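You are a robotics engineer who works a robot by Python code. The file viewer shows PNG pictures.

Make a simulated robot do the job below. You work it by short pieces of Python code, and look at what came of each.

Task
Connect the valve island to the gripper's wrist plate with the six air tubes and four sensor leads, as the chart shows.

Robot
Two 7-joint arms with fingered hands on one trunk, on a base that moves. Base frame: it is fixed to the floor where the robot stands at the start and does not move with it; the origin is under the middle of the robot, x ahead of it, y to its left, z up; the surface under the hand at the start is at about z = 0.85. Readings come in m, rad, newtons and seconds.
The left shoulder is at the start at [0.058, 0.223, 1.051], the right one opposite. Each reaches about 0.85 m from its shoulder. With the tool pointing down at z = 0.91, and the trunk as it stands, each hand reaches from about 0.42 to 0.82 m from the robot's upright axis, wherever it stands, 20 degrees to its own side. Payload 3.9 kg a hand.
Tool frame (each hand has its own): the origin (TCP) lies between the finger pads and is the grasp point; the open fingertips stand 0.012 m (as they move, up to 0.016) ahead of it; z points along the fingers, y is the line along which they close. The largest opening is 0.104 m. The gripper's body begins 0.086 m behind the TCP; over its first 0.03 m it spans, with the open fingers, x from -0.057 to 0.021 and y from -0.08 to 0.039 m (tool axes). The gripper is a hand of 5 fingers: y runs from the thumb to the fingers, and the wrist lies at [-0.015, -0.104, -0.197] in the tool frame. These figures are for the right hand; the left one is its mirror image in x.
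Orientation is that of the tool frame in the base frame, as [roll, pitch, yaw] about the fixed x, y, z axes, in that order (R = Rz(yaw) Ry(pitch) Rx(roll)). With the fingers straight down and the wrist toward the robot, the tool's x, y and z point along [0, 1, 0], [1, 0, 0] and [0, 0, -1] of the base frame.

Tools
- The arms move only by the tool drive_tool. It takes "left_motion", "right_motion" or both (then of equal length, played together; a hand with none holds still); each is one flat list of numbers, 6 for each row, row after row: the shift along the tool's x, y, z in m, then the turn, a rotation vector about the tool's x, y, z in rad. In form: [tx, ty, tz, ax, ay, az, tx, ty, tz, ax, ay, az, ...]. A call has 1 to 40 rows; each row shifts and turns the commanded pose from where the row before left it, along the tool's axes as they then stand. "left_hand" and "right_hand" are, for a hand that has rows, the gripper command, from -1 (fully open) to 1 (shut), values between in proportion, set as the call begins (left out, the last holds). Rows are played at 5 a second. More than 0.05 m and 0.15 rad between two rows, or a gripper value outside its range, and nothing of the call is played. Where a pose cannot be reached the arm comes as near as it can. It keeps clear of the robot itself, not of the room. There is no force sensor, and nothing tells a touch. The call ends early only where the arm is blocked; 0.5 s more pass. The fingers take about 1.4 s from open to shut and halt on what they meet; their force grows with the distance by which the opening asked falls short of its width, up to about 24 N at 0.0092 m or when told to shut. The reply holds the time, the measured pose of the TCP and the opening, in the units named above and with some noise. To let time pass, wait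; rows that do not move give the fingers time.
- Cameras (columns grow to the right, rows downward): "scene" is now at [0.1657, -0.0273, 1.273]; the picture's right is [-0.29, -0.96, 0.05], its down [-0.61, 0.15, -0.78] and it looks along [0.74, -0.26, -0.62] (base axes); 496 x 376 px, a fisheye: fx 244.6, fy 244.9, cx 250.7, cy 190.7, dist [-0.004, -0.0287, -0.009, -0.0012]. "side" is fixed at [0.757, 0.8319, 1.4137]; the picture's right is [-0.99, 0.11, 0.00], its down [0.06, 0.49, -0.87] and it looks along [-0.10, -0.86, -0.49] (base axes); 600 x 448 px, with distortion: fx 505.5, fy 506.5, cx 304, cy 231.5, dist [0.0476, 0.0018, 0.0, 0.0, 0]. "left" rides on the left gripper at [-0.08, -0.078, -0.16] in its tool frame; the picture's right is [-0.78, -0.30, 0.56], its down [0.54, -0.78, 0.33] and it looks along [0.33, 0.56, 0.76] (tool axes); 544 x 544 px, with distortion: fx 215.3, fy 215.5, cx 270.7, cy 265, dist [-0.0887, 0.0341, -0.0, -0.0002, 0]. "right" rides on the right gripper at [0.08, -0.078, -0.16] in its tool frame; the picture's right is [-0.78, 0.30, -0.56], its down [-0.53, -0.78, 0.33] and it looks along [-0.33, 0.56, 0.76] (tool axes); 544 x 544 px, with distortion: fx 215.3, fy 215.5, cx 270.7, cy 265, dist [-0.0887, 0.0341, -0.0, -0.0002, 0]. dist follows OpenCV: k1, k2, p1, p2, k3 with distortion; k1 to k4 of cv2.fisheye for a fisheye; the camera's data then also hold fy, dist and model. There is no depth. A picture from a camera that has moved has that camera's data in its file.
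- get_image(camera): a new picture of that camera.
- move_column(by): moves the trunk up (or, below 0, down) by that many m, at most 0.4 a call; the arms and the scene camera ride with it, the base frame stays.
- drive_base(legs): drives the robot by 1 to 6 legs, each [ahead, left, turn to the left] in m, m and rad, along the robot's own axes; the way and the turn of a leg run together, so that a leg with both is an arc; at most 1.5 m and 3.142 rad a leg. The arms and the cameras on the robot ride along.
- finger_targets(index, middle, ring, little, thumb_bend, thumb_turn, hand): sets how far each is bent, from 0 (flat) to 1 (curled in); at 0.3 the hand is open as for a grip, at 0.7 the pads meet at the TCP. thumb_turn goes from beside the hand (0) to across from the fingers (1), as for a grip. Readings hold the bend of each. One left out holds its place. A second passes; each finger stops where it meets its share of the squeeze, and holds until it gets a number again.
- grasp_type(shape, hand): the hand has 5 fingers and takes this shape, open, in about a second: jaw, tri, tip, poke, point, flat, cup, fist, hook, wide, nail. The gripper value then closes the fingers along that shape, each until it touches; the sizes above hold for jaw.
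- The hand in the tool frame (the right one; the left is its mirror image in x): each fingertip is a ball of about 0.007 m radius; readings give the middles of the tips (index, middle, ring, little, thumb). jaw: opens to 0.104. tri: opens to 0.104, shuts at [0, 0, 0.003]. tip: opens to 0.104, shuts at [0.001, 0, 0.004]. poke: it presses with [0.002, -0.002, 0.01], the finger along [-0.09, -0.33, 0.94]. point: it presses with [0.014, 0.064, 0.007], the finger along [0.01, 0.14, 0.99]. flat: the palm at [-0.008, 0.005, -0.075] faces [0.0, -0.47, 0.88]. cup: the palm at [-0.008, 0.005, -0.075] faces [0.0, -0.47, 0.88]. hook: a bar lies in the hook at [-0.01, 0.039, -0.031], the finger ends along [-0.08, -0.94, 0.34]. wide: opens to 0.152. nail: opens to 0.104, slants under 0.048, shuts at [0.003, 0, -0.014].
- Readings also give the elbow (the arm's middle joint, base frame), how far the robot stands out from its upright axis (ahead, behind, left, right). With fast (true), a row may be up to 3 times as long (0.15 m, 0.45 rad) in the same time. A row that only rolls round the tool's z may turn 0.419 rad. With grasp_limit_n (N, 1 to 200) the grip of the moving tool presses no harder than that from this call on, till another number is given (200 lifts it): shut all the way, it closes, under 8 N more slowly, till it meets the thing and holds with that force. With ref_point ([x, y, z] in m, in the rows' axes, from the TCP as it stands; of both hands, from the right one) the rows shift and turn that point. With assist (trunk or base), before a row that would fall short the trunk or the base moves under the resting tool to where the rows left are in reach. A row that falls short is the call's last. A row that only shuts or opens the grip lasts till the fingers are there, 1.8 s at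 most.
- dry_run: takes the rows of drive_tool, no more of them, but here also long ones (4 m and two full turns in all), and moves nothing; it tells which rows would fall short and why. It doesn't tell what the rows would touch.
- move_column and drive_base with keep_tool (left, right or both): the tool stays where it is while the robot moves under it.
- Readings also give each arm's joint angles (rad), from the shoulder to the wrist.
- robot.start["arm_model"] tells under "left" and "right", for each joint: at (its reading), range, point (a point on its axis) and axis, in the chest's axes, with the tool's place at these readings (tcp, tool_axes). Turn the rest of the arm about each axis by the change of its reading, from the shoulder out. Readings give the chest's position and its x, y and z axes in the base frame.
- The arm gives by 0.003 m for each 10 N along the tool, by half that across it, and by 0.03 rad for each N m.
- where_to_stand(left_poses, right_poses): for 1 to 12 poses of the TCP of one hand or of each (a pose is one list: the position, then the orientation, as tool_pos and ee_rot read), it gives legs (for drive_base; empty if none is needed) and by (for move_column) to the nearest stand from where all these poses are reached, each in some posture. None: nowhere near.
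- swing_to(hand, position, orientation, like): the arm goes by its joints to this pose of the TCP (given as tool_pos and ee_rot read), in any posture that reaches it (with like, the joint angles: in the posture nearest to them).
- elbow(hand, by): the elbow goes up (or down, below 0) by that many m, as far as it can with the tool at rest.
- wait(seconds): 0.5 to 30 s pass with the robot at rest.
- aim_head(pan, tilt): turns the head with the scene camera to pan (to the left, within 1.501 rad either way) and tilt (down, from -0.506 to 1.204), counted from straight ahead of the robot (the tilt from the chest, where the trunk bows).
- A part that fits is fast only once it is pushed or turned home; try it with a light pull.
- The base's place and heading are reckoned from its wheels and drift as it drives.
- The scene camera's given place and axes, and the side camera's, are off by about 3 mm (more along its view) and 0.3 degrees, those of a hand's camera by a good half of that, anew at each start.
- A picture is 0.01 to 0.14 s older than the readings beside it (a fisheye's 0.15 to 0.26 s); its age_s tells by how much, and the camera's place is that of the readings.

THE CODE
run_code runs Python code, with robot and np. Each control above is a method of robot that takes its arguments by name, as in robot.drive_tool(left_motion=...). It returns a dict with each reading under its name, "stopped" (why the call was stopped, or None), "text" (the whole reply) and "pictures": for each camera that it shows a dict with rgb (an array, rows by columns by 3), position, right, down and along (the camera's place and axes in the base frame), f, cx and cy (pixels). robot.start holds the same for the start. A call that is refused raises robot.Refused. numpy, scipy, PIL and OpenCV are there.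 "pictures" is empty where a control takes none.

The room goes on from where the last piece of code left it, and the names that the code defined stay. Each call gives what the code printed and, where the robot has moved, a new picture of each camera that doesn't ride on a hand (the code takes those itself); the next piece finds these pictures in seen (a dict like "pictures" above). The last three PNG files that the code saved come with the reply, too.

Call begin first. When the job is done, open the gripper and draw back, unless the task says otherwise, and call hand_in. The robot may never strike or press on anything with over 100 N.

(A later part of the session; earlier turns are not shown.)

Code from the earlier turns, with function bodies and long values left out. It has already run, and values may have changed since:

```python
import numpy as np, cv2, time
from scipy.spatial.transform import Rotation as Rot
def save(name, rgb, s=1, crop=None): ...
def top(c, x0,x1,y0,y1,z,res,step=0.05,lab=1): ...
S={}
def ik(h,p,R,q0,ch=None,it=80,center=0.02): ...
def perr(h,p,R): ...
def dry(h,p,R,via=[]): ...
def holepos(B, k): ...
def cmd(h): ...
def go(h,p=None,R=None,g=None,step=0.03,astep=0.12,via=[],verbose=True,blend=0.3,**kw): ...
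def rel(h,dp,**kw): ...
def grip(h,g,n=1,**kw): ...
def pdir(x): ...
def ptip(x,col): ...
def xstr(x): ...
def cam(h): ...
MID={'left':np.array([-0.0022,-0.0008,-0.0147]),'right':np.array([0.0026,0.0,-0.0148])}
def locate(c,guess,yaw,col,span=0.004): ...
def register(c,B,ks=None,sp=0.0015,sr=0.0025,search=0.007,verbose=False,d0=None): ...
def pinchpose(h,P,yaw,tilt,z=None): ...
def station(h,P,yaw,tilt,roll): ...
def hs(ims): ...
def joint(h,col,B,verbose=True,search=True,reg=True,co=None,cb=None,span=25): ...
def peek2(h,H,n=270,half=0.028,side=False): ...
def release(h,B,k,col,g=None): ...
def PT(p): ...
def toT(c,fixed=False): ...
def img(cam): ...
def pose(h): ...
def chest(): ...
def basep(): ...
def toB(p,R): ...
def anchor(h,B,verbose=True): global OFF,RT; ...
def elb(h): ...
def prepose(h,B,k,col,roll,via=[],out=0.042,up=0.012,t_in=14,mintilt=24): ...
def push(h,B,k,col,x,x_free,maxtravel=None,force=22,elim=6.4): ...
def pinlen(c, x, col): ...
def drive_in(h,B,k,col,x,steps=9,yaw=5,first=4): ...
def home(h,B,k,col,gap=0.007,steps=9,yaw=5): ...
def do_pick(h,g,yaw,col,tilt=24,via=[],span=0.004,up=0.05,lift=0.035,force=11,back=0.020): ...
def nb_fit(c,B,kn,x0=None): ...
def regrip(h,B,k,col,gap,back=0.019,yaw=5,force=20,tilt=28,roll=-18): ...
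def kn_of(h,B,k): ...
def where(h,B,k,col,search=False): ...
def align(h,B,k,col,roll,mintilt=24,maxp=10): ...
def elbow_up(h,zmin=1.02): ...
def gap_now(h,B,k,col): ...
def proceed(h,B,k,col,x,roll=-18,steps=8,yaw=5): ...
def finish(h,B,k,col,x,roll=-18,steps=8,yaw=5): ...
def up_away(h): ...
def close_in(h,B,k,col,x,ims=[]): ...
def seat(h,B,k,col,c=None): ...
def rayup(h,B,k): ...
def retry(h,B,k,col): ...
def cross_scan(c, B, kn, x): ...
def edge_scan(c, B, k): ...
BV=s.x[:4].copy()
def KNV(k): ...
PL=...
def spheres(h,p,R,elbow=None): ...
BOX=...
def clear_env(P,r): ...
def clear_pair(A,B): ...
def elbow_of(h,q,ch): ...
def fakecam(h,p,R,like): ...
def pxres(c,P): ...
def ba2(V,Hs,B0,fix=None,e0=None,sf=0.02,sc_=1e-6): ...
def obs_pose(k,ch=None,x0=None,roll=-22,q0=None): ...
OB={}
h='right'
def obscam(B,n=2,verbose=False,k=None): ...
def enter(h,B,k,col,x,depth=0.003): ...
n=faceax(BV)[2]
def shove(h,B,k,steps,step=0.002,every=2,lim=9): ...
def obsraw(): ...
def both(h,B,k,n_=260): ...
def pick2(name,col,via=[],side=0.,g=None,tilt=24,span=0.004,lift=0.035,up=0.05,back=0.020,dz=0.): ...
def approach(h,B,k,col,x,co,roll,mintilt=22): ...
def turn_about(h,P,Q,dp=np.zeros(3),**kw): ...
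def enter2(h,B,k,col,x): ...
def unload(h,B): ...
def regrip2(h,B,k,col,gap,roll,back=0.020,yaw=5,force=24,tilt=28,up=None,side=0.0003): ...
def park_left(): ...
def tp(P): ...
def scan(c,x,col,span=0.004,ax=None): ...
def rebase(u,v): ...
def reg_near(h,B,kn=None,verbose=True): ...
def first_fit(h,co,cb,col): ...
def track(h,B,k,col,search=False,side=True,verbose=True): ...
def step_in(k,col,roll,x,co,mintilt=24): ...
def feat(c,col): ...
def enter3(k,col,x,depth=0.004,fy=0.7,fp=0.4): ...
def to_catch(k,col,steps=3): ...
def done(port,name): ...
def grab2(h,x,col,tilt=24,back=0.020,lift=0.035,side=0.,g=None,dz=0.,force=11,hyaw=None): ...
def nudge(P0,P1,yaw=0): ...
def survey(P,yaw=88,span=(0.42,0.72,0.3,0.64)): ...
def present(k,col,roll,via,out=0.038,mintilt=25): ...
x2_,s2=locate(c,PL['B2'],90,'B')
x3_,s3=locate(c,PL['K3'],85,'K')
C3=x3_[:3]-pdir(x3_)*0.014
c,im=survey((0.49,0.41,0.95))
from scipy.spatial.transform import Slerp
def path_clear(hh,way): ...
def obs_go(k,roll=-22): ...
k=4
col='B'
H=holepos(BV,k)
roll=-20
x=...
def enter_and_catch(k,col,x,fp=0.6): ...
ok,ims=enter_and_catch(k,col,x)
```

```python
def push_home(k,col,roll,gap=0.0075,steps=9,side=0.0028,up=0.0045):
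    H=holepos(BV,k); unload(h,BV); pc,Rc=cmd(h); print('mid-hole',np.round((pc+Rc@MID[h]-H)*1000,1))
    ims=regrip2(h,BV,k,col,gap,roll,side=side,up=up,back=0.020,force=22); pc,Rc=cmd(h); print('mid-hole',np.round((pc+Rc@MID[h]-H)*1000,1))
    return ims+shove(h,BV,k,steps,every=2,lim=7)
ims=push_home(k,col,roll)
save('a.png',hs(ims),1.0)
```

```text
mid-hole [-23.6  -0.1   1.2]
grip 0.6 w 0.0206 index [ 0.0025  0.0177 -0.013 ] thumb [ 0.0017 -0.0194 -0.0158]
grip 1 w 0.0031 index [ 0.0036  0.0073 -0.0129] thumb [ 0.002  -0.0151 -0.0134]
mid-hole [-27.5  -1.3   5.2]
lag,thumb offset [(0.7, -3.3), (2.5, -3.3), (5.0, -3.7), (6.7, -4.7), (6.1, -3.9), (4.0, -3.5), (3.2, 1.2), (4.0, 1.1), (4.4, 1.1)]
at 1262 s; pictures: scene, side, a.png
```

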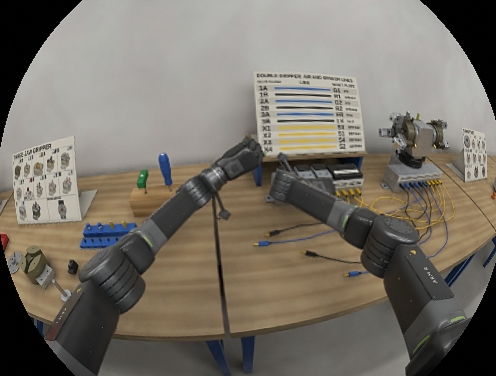

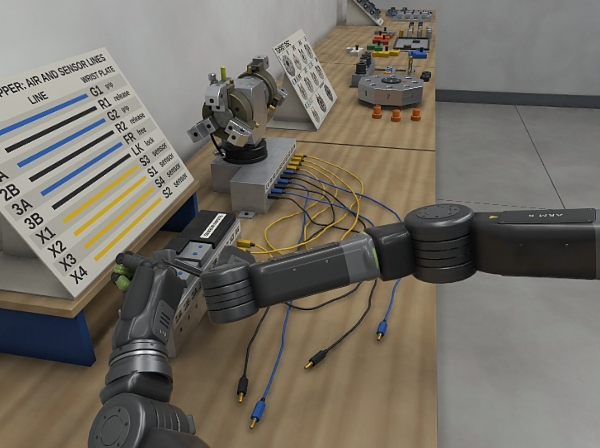

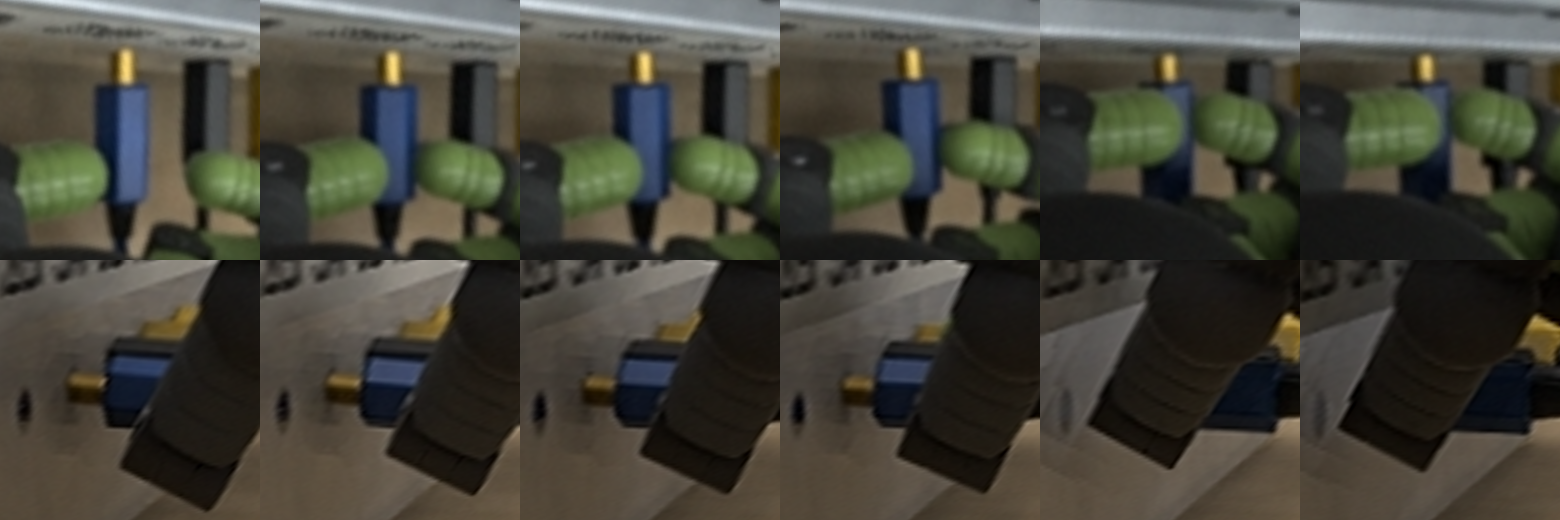

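```python
unload(h,BV); grip(h,0.56); rel(h,-n*0.012,step=0.004,verbose=False)
ims=regrip2(h,BV,k,col,0.006,roll,side=0.0018,up=0.002,back=0.020,force=22); pc,Rc=cmd(h); print('mid-hole',np.round((pc+Rc@MID[h]-H)*1000,1),np.round(perr(h,pc,Rc)[0],1))
ims.append(both(h,BV,k))
save('a.png',hs(ims),1.8)
```

```text
grip 0.56 w 0.0248 index [ 0.0021  0.02   -0.0141] thumb [ 0.0022 -0.0197 -0.0151]
grip 0.6 w 0.0206 index [ 0.0026  0.0172 -0.0139] thumb [ 0.0025 -0.0179 -0.0152]
grip 1 w 0.0044 index [ 0.0032  0.0084 -0.0131] thumb [ 0.004  -0.0147 -0.0152]
mid-hole [-26.   -1.2   2.5] [0.2 1.5 1.9]
at 1268 s; pictures: scene, side, a.png
```

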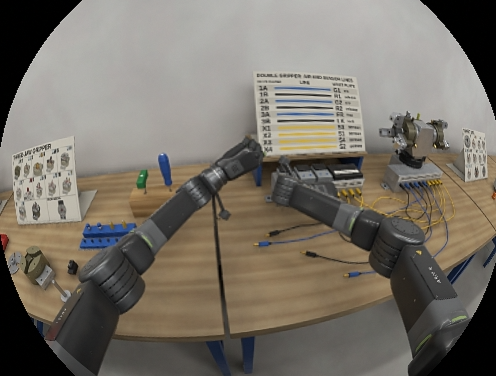

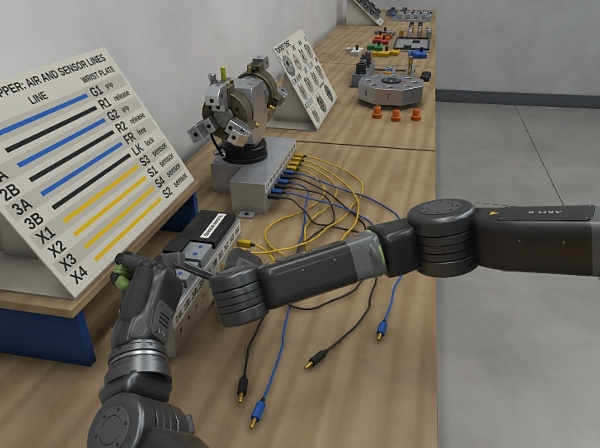

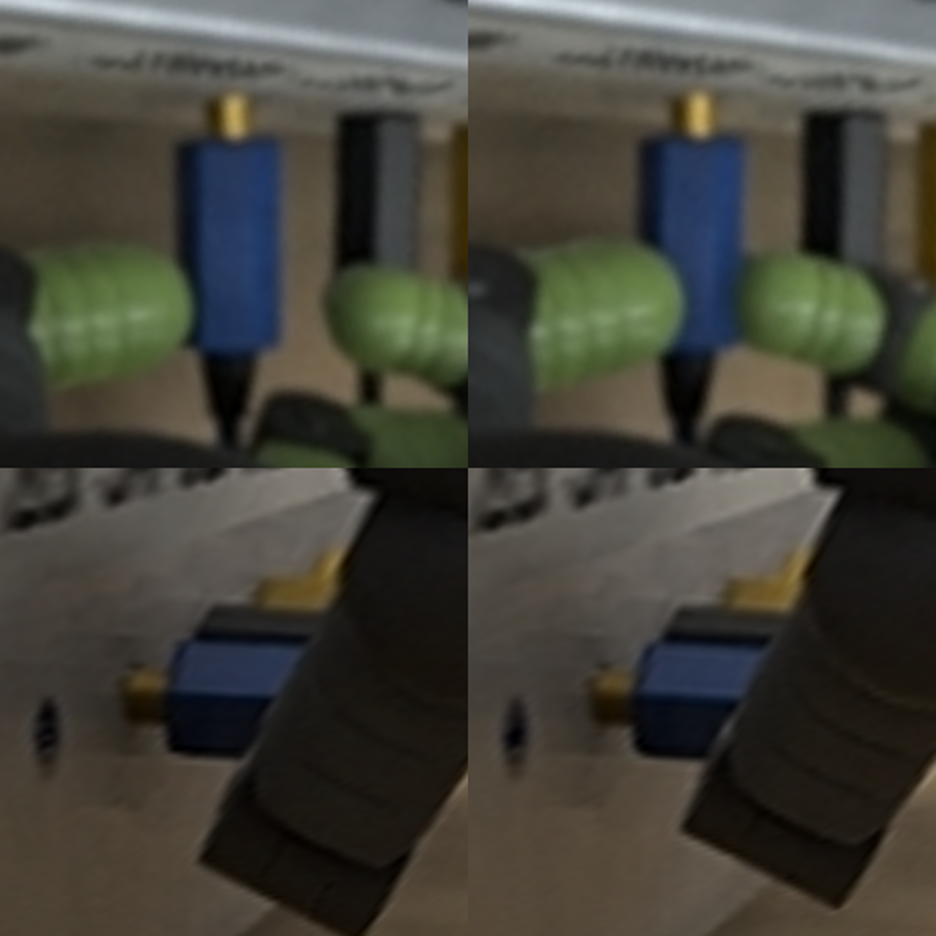

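```python
rel(h,[0,-0.0006,0],verbose=False)
ims=shove(h,BV,k,7,every=2,lim=7)
save('a.png',hs(ims),1.4)
```

```text
lag,thumb offset [(2.0, -1.3), (3.4, -0.8), (3.5, -1.5), (4.1, -4.1), (5.1, -5.5), (4.7, -4.1), (3.5, -4.3)]
at 1273 s; pictures: scene, side, a.png
```

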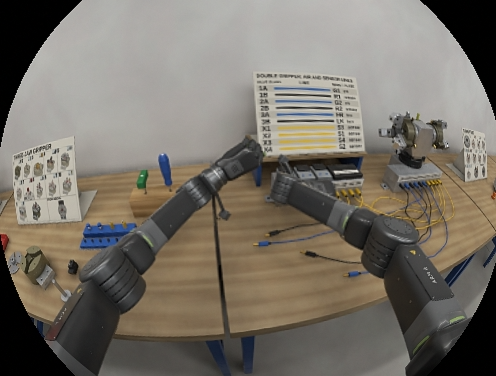

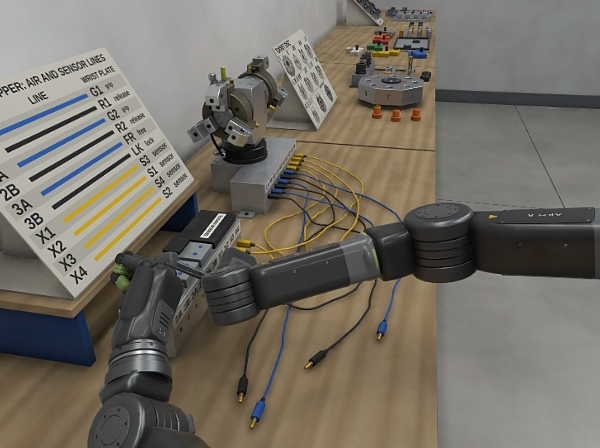

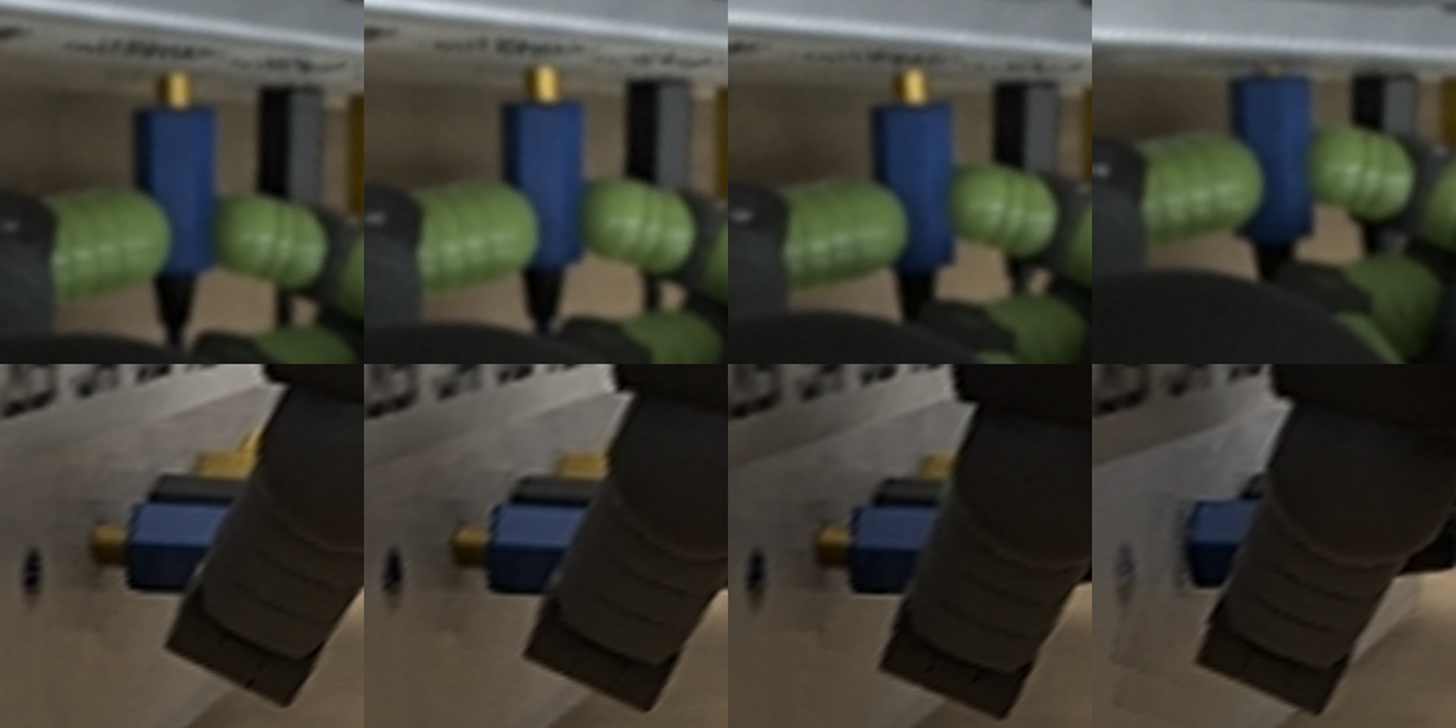

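```python
ims=shove(h,BV,k,2,every=2,lim=7)
ims+=done('3A','B2'); save('a.png',hs(ims))
go(h,*station(h,(0.55,0.39,0.98),65,24,0),g=0.5,verbose=False); elbow_up(h)
c=register(cam(h),BV,verbose=True); save('b.png',top(c,0.40,0.78,0.25,0.64,0.856,0.0005,0.05,1))
```

```text
lag,thumb offset [(4.0, -4.3), (5.5, -4.0)]
grip 1 w 0.0046 index [ 0.0044  0.0071 -0.0134] thumb [ 0.0009 -0.0128 -0.0157]
grip 0.56 w 0.0232 index [ 0.0022  0.0181 -0.0136] thumb [ 0.0027 -0.0198 -0.0145]
seat 4 gap mm 0.0 score 5 reg 14
left parked [0.6088 0.9443 1.1995] [0.208 1.229 1.096]
reg right H 0123 L 0123456789 d [-0.9 -0.9 -0.  -3.6  0.4  2.5] rms 0.05
at 1288 s; pictures: scene, side, a.png, b.png
```

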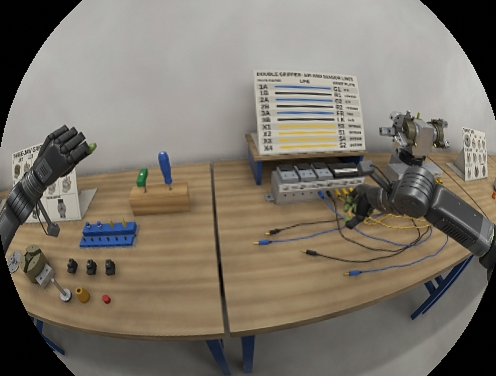

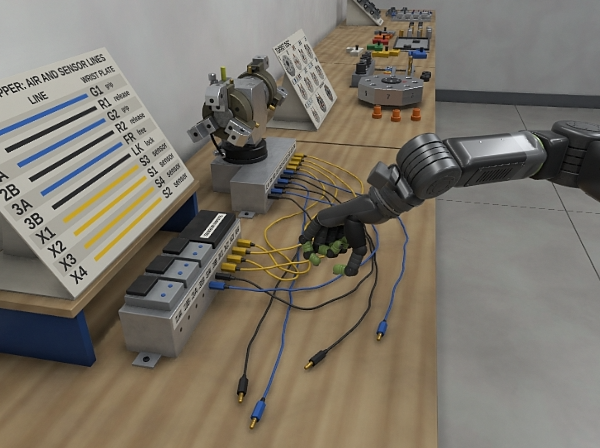

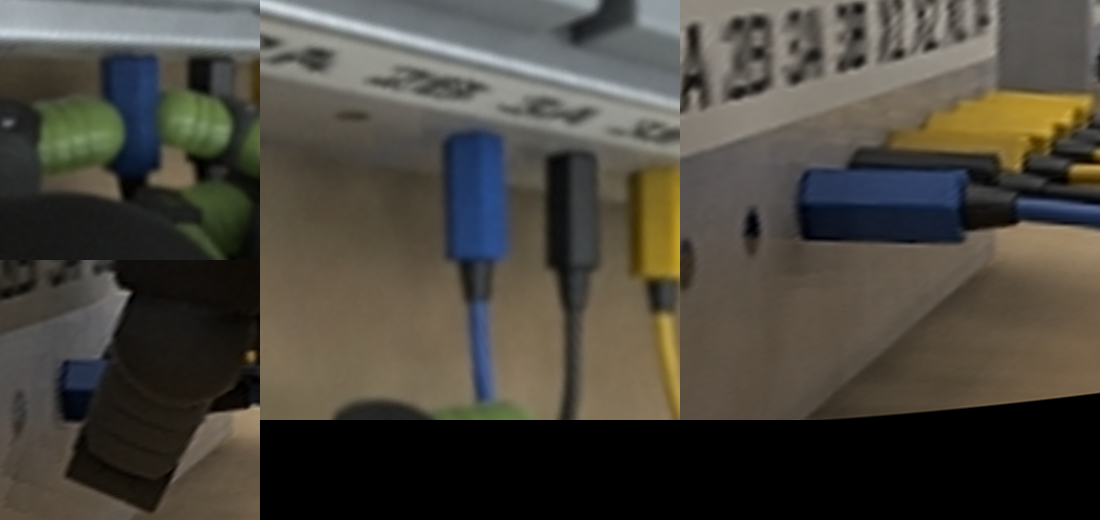

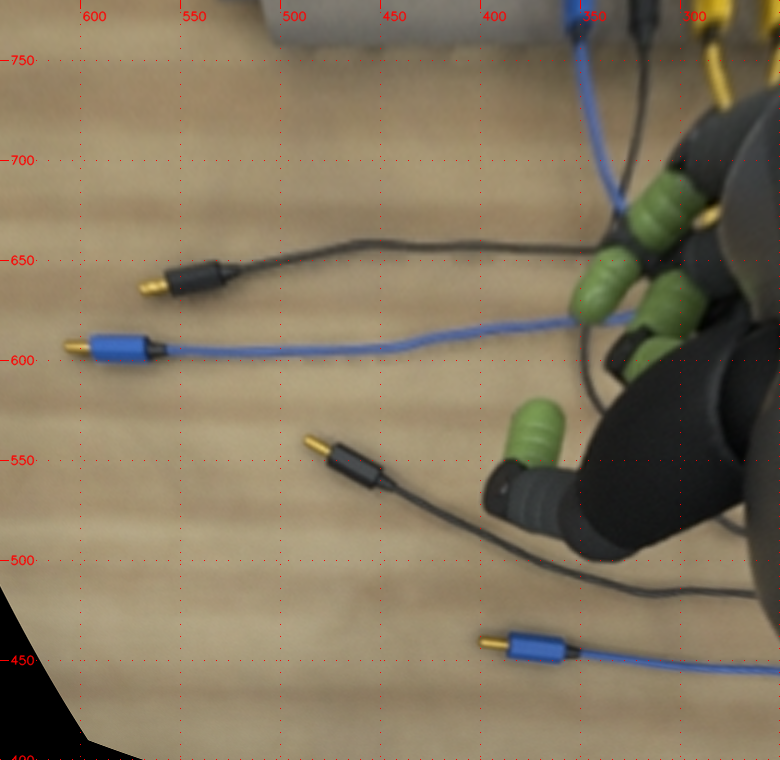

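```python
PL['K3']=(0.553,0.474,58)
p,R=pinchpose(h,(0.542,0.457),58,24); t=dry(h,p,R); print(t[:100])
ok=False
if 'fall short' not in t: ok,ims=pick2('K3','K'); print(S['right_joint angles'],elb(h))
if ok:
    k=3; col='K'; H=holepos(BV,k); roll=-20
    x,co,i2=present(k,col,roll,[station(h,(0.55,0.45,0.96),58,24,0),station(h,(0.58,0.37,0.98),35,24,-5),station(h,(0.62,0.34,0.96),12,24,-12),station(h,(0.66,0.365,0.935),0,24,-18)])
    save('b.png',hs(i2),1.1)
save('a.png',hs(ims))
```

```text
every row is in reach
right fingertips at the last pose, as now bent (base frame): [[0.676, 0.233, 0
plug F [556.4 475.4 855. ] yaw 60.9 pitch 0.1 roll -0 score [94.]
down err [0.2 1.8 0.9] tips z [859.3 859.1]
grip 1 w 0.0076 index [ 0.0031  0.0086 -0.0139] thumb [ 0.0036 -0.0144 -0.015 ]
held w 0.0057
grip 1 w 0.0058 index [ 0.0027  0.0086 -0.0127] thumb [ 0.0031 -0.0124 -0.0159]
[1.223, 1.122, -1.332, 2.126, 0.67, -1.162, 1.78] [0.224 0.193 1.068]
q [1.367, 0.471, -1.443, 1.248, 0.326, -1.864, 2.278] elbow [0.37  0.346 1.045]
obs 3 [ 32.3   8.   15.9 -28.8  96.   61.4] {'ce': np.float64(0.035), 'cp': np.float64(0.045), 'res': np.float64(1.59), 'uv': array([475., 118.]), 'reach': np.float64(0.614), 'pen': np.float64(0.0)} q [ 1.32  0.03 -1.19  0.6   0.21  0.72 -0.25] e 0.000 m 0.43 elbow [0.4  0.92 1.03]
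clear [0.035 0.12  0.087 0.075 0.06  0.074]
left [0.7872 0.5999 1.0575] [0.393 0.92  1.024] [1.304, 0.051, -1.141, 0.651, 0.15, 0.691, -0.23]
reg left H 0123 L 0123456789 d [-1.7  0.2  0.9  0.5  0.6  2.4] rms 0.12
 tip-hole [-38.7  -4.3   9.7] yaw 0.7 pitch 8.3 F [17.3 -2.4 -3.1] tilt 15.1 side 2.6 sc [80. 56.] reg 14
 tip-hole [-27.6   2.8   5.9] yaw 3.0 pitch 8.6 F [17.5 -3.  -4.2] tilt 15.4 side 2.4 sc [82. 62.] reg 14 du 0.2 rms 0.15
 tip-hole [-17.4  -0.3   1.6] yaw 2.0 pitch 7.6 F [17.6 -2.9 -4. ] tilt 16.5 side 2.9 sc [79. 61.] reg 14 du 0.0 rms 0.17
 tip-hole [-8.3 -0.5 -0.7] yaw 1.6 pitch 6.9 F [17.8 -2.8 -3.7] tilt 17.4 side 3.2 sc [79. 53.] reg 11 du -0.2 rms 0.21
 tip-hole [-4.5 -0.5  0.6] yaw 1.9 pitch 7.6 F [17.5 -2.7 -3.6] tilt 16.8 side 3.1 sc [79. 53.] reg 10 du -0.1 rms 0.23
at 1310 s; pictures: scene, side, b.png, a.png
```

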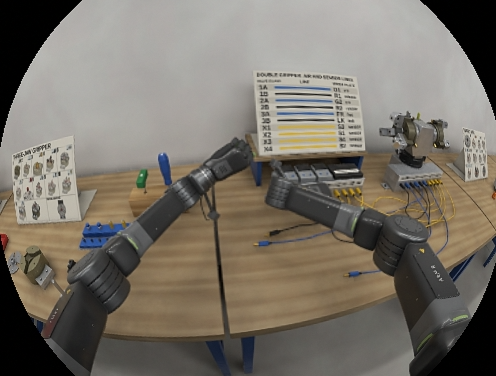

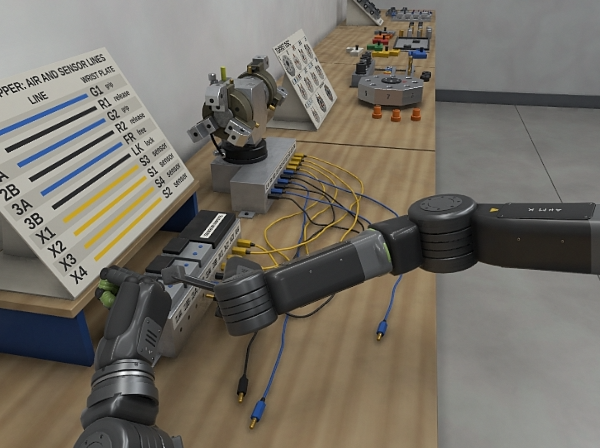

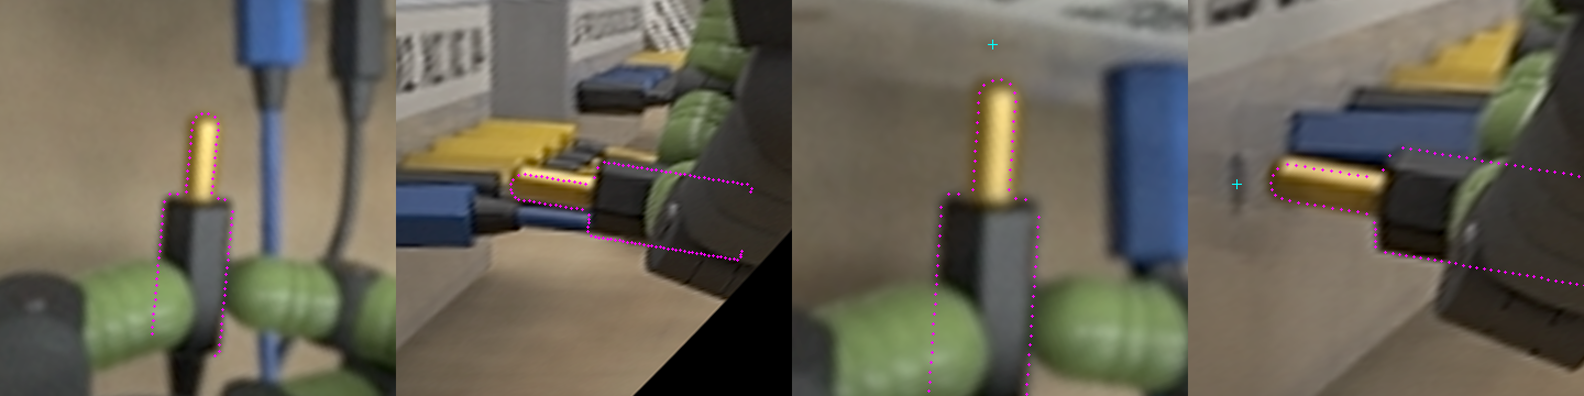

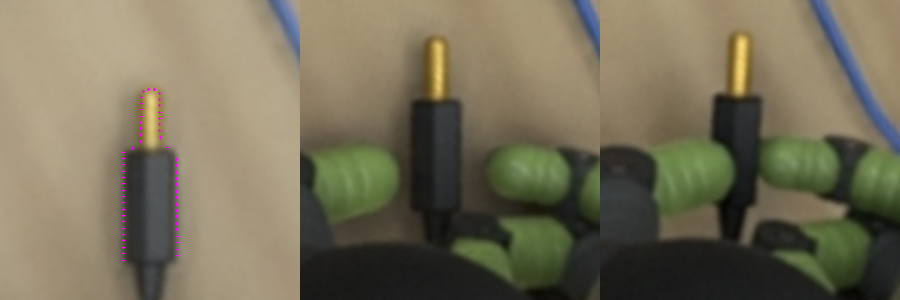

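```python
ok,ims=enter_and_catch(k,col,x); pc,Rc=cmd(h); print('mid-hole',np.round((pc+Rc@MID[h]-H)*1000,1))
save('a.png',hs(ims),1.4)
```

```text
tip-hole [-3.8  0.1 -1.5] yaw 0.9 pitch 3.1 F [17.3 -2.5 -3. ] tilt 16.7 side 3.1 sc [78. 48.] reg 0 du 0.4 rms 0.37
 tip-hole [-2.9 -1.   1.3] yaw 0.5 pitch 3.1 F [17.4 -2.6 -3.4] tilt 16.9 side 3.5 sc [78. 46.] reg 0 du 0.1 rms 0.42
 tip-hole [-3.6  0.3 -0.6] yaw 0.5 pitch 3.1 F [17.4 -2.6 -3.3] tilt 16.9 side 3.5 sc [79. 46.] reg 0 du -0.4 rms 0.39
 tip-hole [-3.5  0.5  0.6] yaw 0.9 pitch 3.4 F [17.6 -2.8 -3.8] tilt 16.5 side 3.2 sc [78. 48.] reg 0 du -1.1 rms 0.41
 tip-hole [ 3.7 -0.2  1.1] yaw 4.3 pitch 8.9 F [15.8 -2.1 -3.3] tilt 10.2 side 1.8 sc [62. 33.] reg 0 du -0.5 rms 0.65
entered, err [-0.7 -0.3  0.5]
grip 1 w 0.0042 index [ 0.0042  0.0089 -0.0126] thumb [ 0.0026 -0.0134 -0.0138]
lag,thumb offset [(0.5, 0.4), (1.9, -2.0), (1.8, -2.0), (2.7, -3.2)]
mid-hole [-18.3  -0.8   3.7]
at 1319 s; pictures: scene, side, a.png
```

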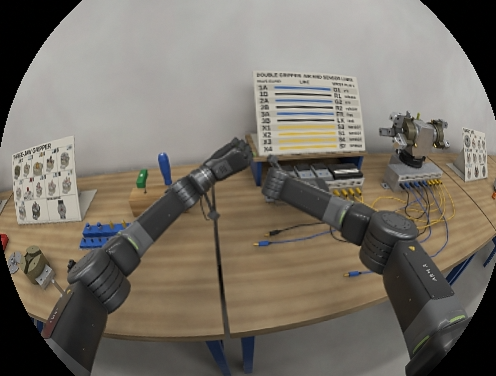

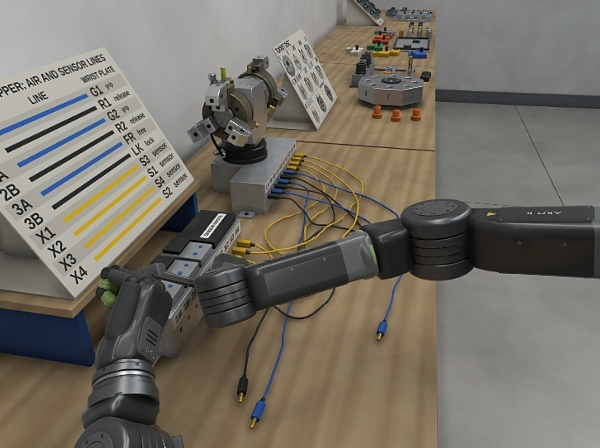

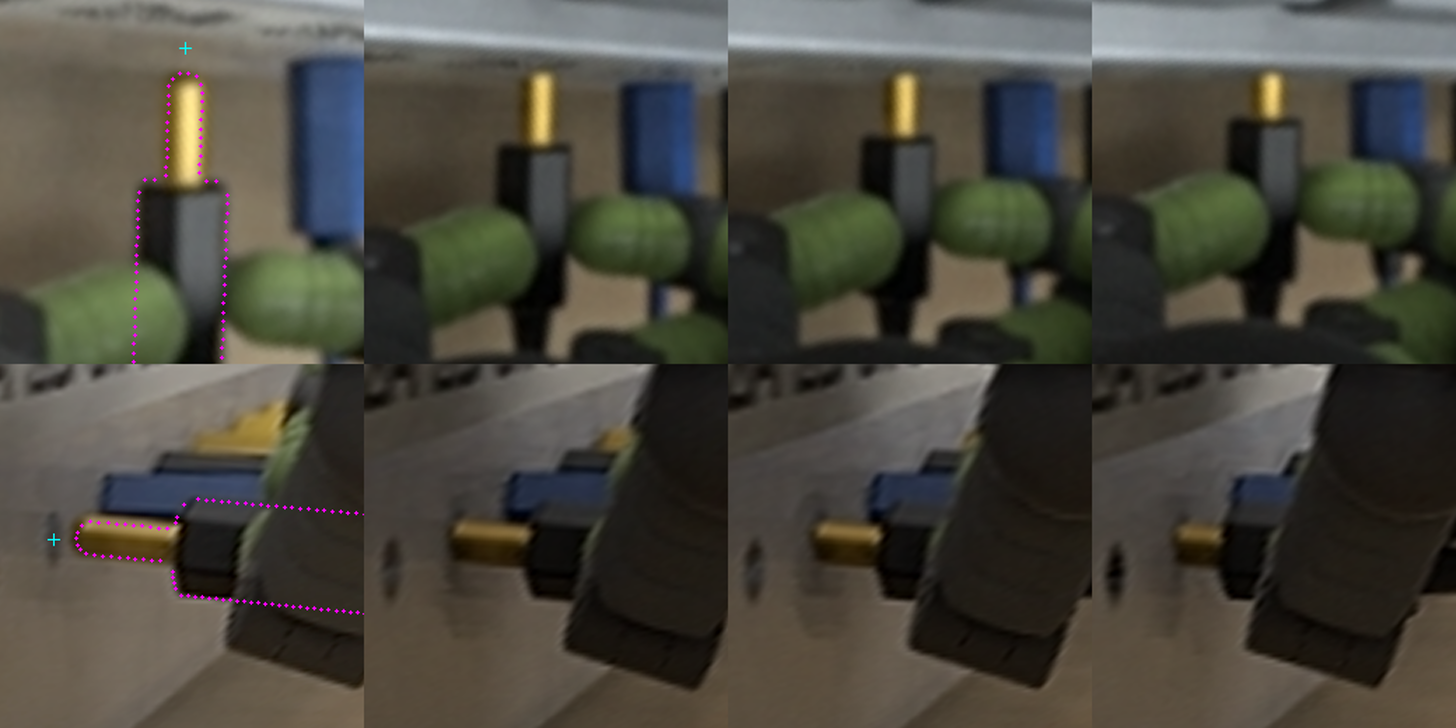

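```python
ims=push_home(k,col,roll,gap=0.0065,steps=9,side=0.0022,up=0.0027)
save('a.png',hs(ims),1.0)
```

```text
mid-hole [-20.   -0.8   3.7]
grip 0.6 w 0.0215 index [ 0.0023  0.018  -0.0134] thumb [ 0.0019 -0.0179 -0.015 ]
grip 1 w 0.006 index [ 0.0041  0.009  -0.0132] thumb [ 0.0023 -0.0142 -0.0152]
mid-hole [-26.5  -1.3   3.3]
lag,thumb offset [(2.6, -1.8), (4.3, -1.8), (3.8, -2.7), (4.4, -4.1), (5.9, -4.1), (4.6, -4.8), (5.9, -5.3), (6.8, -5.7), (5.7, -5.7)]
at 1329 s; pictures: scene, side, a.png
```

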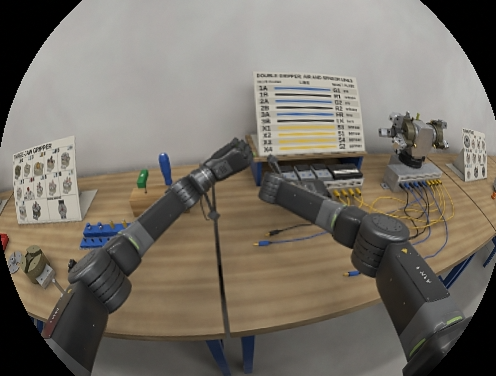

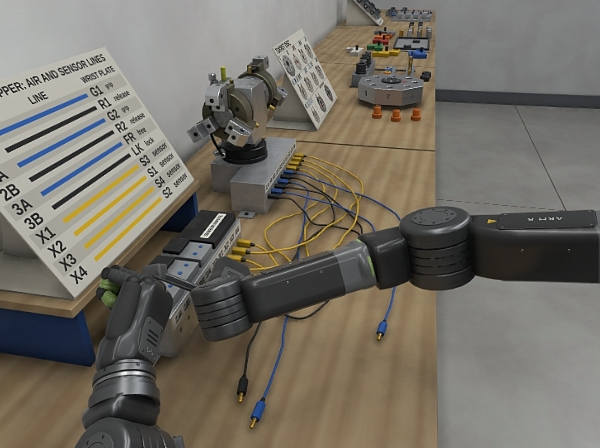

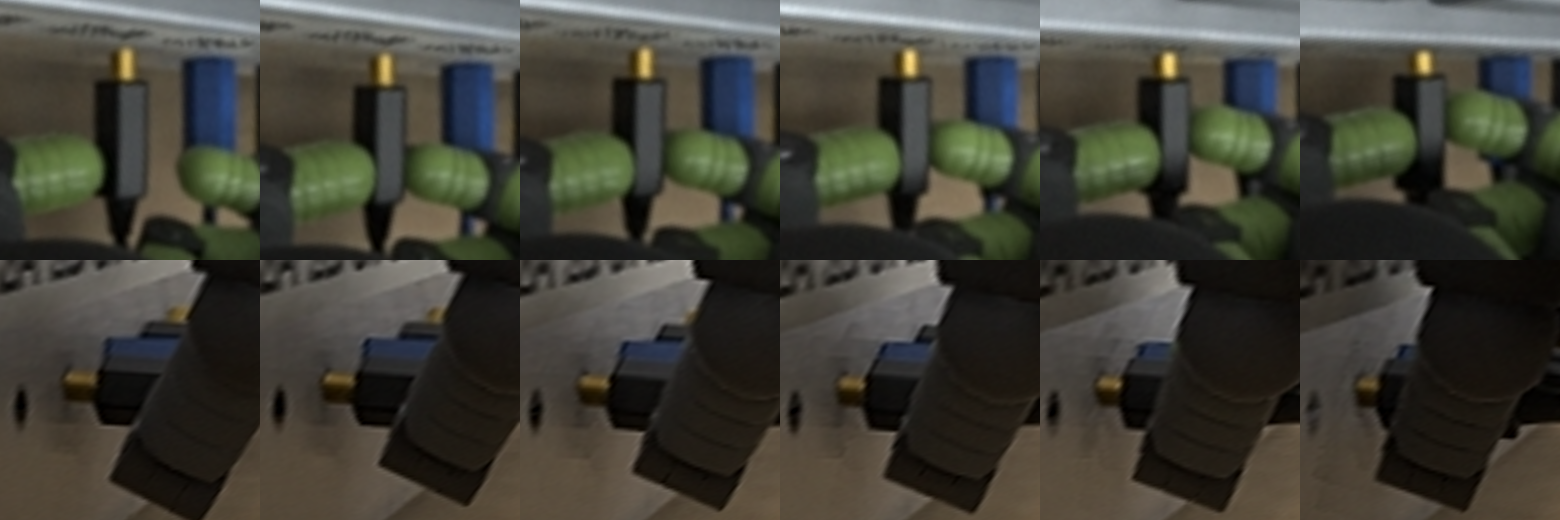

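```python
unload(h,BV)
ims=regrip2(h,BV,k,col,0.0045,roll,side=0.003,up=0.003,back=0.0205,force=24); ims.append(both(h,BV,k))
ims+=shove(h,BV,k,7,every=2,lim=7)
save('a.png',hs(ims),1.0)
```

```text
grip 0.6 w 0.0222 index [ 0.0015  0.0181 -0.0143] thumb [ 0.0025 -0.0178 -0.0155]
grip 1 w 0.0054 index [ 0.0039  0.0084 -0.0127] thumb [ 0.0024 -0.0144 -0.0136]
lag,thumb offset [(1.8, -1.5), (3.7, -1.5), (5.1, -1.8), (3.3, -3.2), (2.8, -3.2), (4.5, -2.9), (5.6, -4.0)]
at 1339 s; pictures: scene, side, a.png
```

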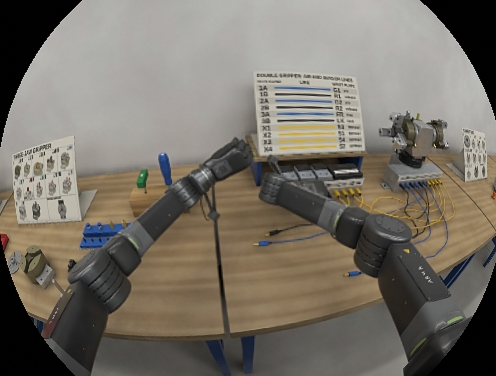

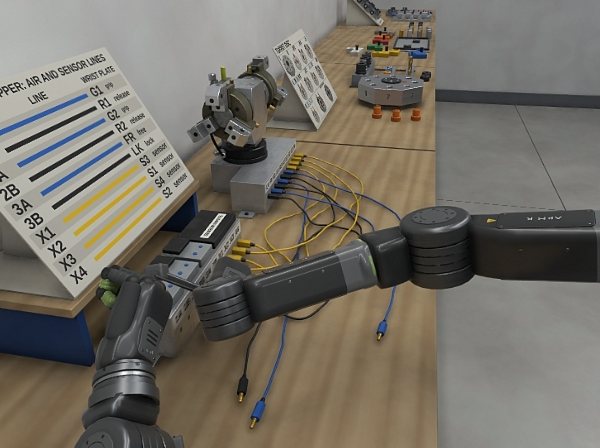

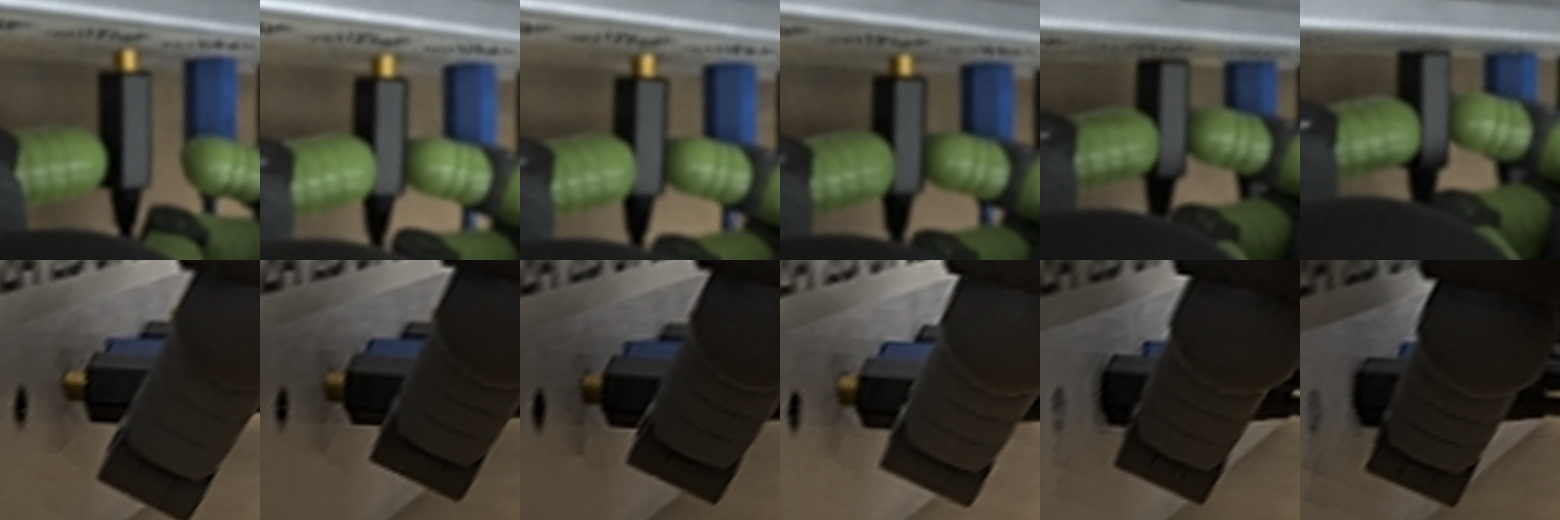

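```python
ims=done('2B','K3'); save('a.png',hs(ims))
go(h,*station(h,(0.63,0.36,1.0),45,24,0),verbose=False)
rebase(-0.06,0.74); elbow_up(h); c=anchor(h,BV)
go(h,*station(h,(0.46,0.29,0.96),85,24,0),g=0.5,verbose=False)
c=cam(h); x2_,s2=locate(c,PL['B3'],85,'B'); print(xstr(x2_),s2)
save('b.png',top(c,0.37,0.70,0.2,0.6,0.856,0.0005,0.05,1))
```

```text
grip 1 w 0.0062 index [ 0.0036  0.0088 -0.013 ] thumb [ 0.0019 -0.0139 -0.0154]
grip 0.56 w 0.0233 index [ 0.0015  0.0187 -0.0141] thumb [ 0.0025 -0.0194 -0.015 ]
seat 3 gap mm 0.0 score 8 reg 13
left parked [0.6085 0.9433 1.1988] [0.207 1.231 1.096]
base [-0.0564  0.7399  0.0048] None
reg right H 012 L 0123456789 d [-2.5 -2.3 -0.1  1.  -0.9  6. ] rms 0.07
reg right H 012 L 0123456789 d [-0.2 -0.4  0.1  1.2 -0.5  0.2] rms 0.08
OFF [-1.2 -1.1  0. ] base [-0.0603  0.7345  0.0109]
reg right H 012 L 0123456789 d [-0.  -0.2  0.1  0.9 -0.3 -0.3] rms 0.07
F [456.9 384.1 855. ] yaw 83.1 pitch 0.1 roll 6 [74.691]
at 1354 s; pictures: scene, side, a.png, b.png
```

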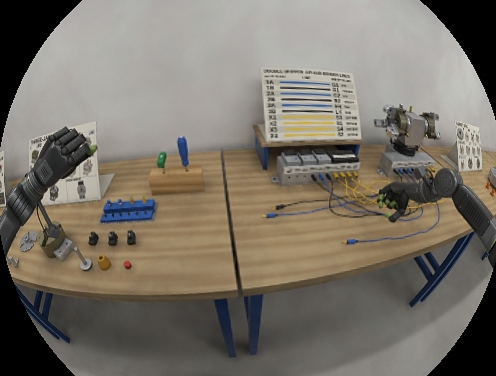

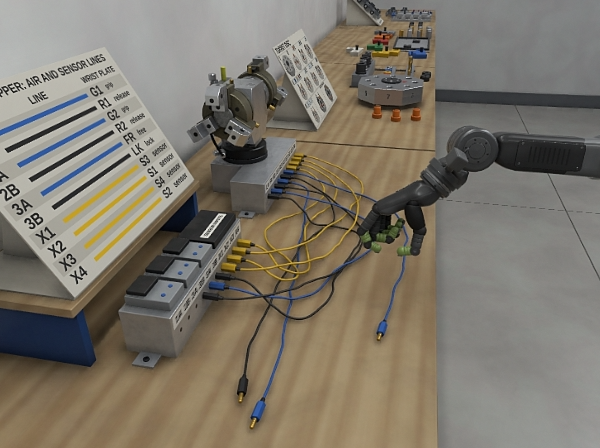

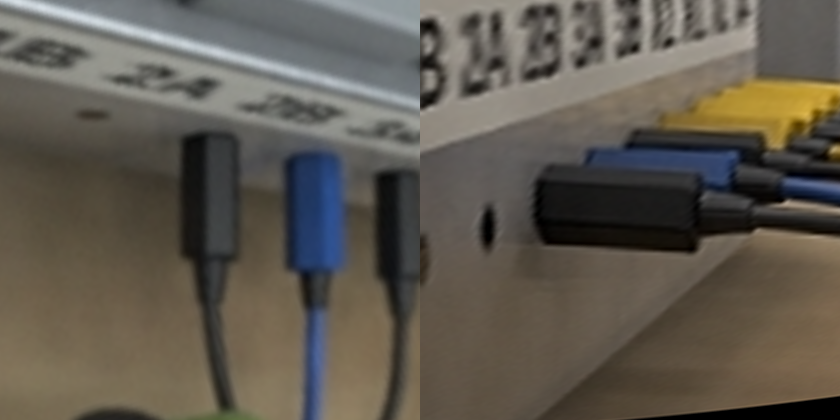

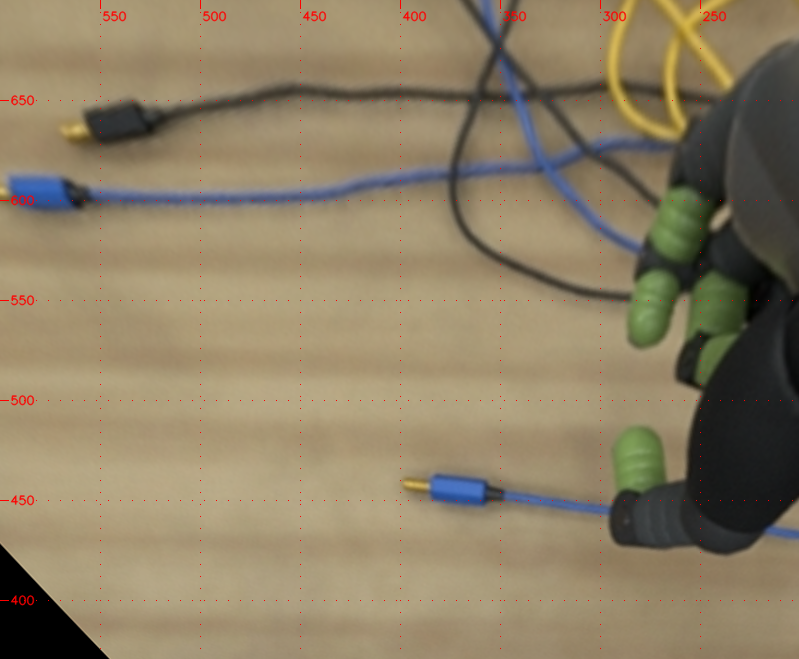

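```python
PL['B3']=(x2_[0],x2_[1],83)
ok,ims=pick2('B3','B'); save('a.png',hs(ims))
if ok:
    go(h,*station(h,(0.50,0.37,0.99),55,24,-5),via=[station(h,(0.46,0.36,0.95),80,24,0)],step=0.015,verbose=False)
    rebase(0.05,0.755); elbow_up(h); c=anchor(h,BV); print(S['right_grip_width'],pose(h)[0])
    k=2; col='B'; H=holepos(BV,k); roll=-20
    if c['n']>=8 and S['right_grip_width']>0.003:
        x,co,i2=present(k,col,roll,[station(h,(0.63,0.38,0.96),15,24,-12),station(h,(0.665,0.40,0.935),0,24,-18)])
        save('b.png',hs(i2),1.1)
```

```text
plug F [458.  384.9 855. ] yaw 82.9 pitch 0.1 roll 2 score [91.]
down err [ 0.8 -0.   1.8] tips z [859.6 859.7]
grip 1 w 0.0095 index [ 0.0041  0.0099 -0.0144] thumb [ 0.0033 -0.0144 -0.0158]
held w 0.0072
grip 1 w 0.0062 index [ 0.0038  0.0092 -0.0135] thumb [ 0.0022 -0.0128 -0.0153]
base [0.049  0.7523 0.0029] None
reg right H 012 L 0123456789 d [ 0.8  0.4 -0.4 -1.7 -0.5 -3.6] rms 0.05
reg right H 012 L 0123456789 d [-0.1  0.3 -0.3 -1.4 -0.3  0.2] rms 0.05
OFF [-1.8  0.5  0. ] base [ 0.0509  0.7538 -0.0004]
reg right H 012 L 0123456789 d [-0.1  0.2 -0.2 -1.1 -0.1  0.3] rms 0.05
0.0061 [0.6152 0.3838 0.977 ]
q [1.328, 0.529, -1.381, 1.293, 0.274, -1.859, 2.234] elbow [0.364 0.384 1.036]
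obs 2 [ 32.3   8.   15.9 -28.7  95.9  61.3] {'ce': np.float64(0.035), 'cp': np.float64(0.045), 'res': np.float64(1.58), 'uv': array([474., 118.]), 'reach': np.float64(0.617), 'pen': np.float64(0.0)} q [ 1.33 -0.03 -1.18  0.55  0.2   0.71 -0.26] e 0.000 m 0.37 elbow [0.4  0.95 1.03]
clear [0.035 0.143 0.103 0.075 0.054 0.068]
left [0.7905 0.6287 1.0574] [0.402 0.95  1.029] [1.323, -0.024, -1.126, 0.574, 0.133, 0.693, -0.237]
reg left H 012 L 0123456789 d [-0.7  0.9  1.9  0.4  0.8  2.3] rms 0.12
 tip-hole [-37.1  -1.7   9.2] yaw 0.7 pitch 9.8 F [21.  -2.6 -4.1] tilt 13.6 side 3.2 sc [ 86. 101.] reg 13
 tip-hole [-28.4   1.2   7. ] yaw 2.9 pitch 9.5 F [20.9 -2.7 -4.5] tilt 13.3 side 3.2 sc [82. 68.] reg 13 du 0.0 rms 0.07
 tip-hole [-16.3  -0.3  -0.3] yaw 2.2 pitch 7.8 F [20.7 -2.6 -4. ] tilt 15.1 side 3.2 sc [73. 72.] reg 11 du -0.0 rms 0.12
 tip-hole [-9.9  1.6 -0.4] yaw 4.2 pitch 7.0 F [20.6 -3.5 -4.5] tilt 15.2 side 1.1 sc [77. 63.] reg 0 du -0.5 rms 0.18
 tip-hole [-3.2 -0.2 -0.5] yaw 5.7 pitch 6.4 F [20.2 -3.5 -3.6] tilt 15.3 side -0.5 sc [75. 53.] reg 8 du 0.2 rms 0.22
at 1378 s; pictures: scene, side, a.png, b.png
```

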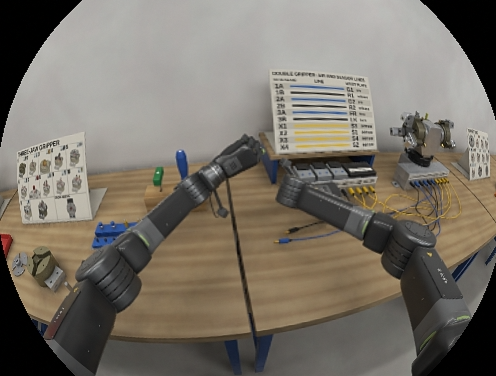

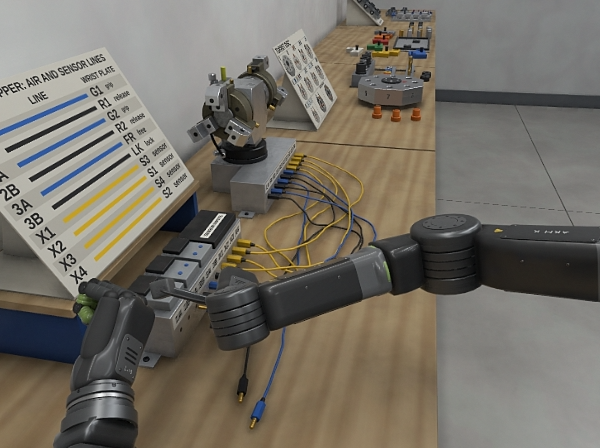

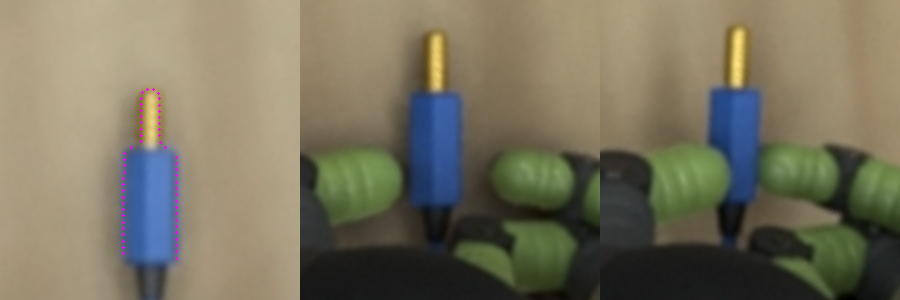

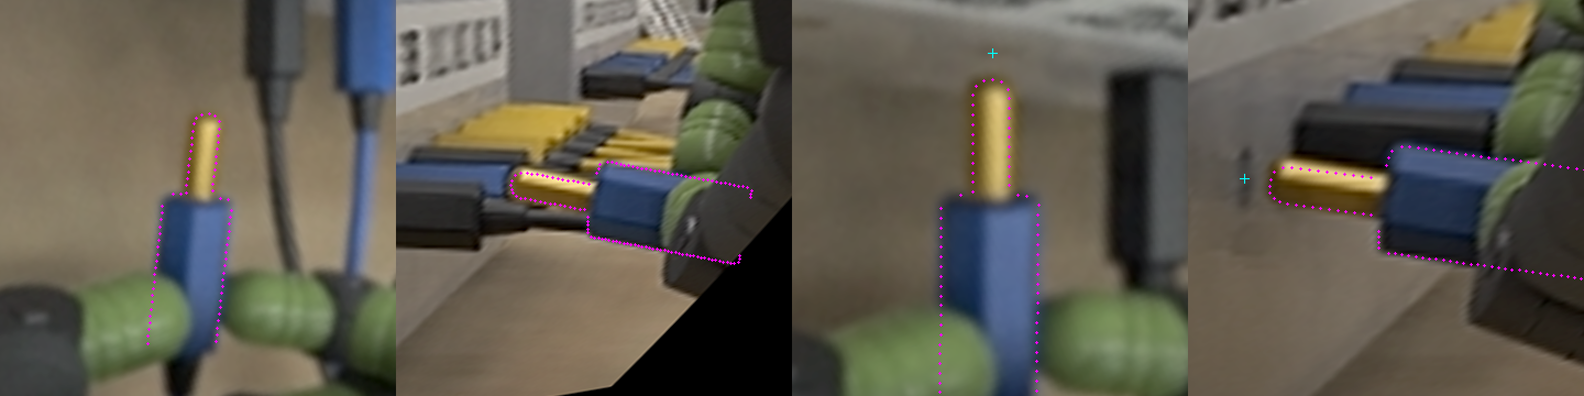

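```python
ok,ims=enter_and_catch(k,col,x,fp=0.5); pc,Rc=cmd(h); print('mid-hole',np.round((pc+Rc@MID[h]-H)*1000,1))
save('a.png',hs(ims),1.4)
```

```text
tip-hole [-1.6  0.2  0.4] yaw 2.1 pitch 3.3 F [20.2 -3.7 -4.2] tilt 15.2 side -0.7 sc [74. 52.] reg 0 du 1.7 rms 0.41
 tip-hole [ 1.8 -0.6  0.7] yaw 2.7 pitch 6.6 F [18.9 -3.1 -4.1] tilt 11.9 side -0.1 sc [66. 35.] reg 0 du 0.0 rms 0.58
entered, err [-0.9  0.2 -1.6]
grip 1 w 0.0057 index [ 0.0036  0.0087 -0.0136] thumb [ 0.0026 -0.0128 -0.014 ]
lag,thumb offset [(2.3, -2.4), (2.1, -1.8), (2.9, -1.8), (3.0, -1.2)]
mid-hole [-22.9  -1.9   4.7]
at 1383 s; pictures: scene, side, a.png
```

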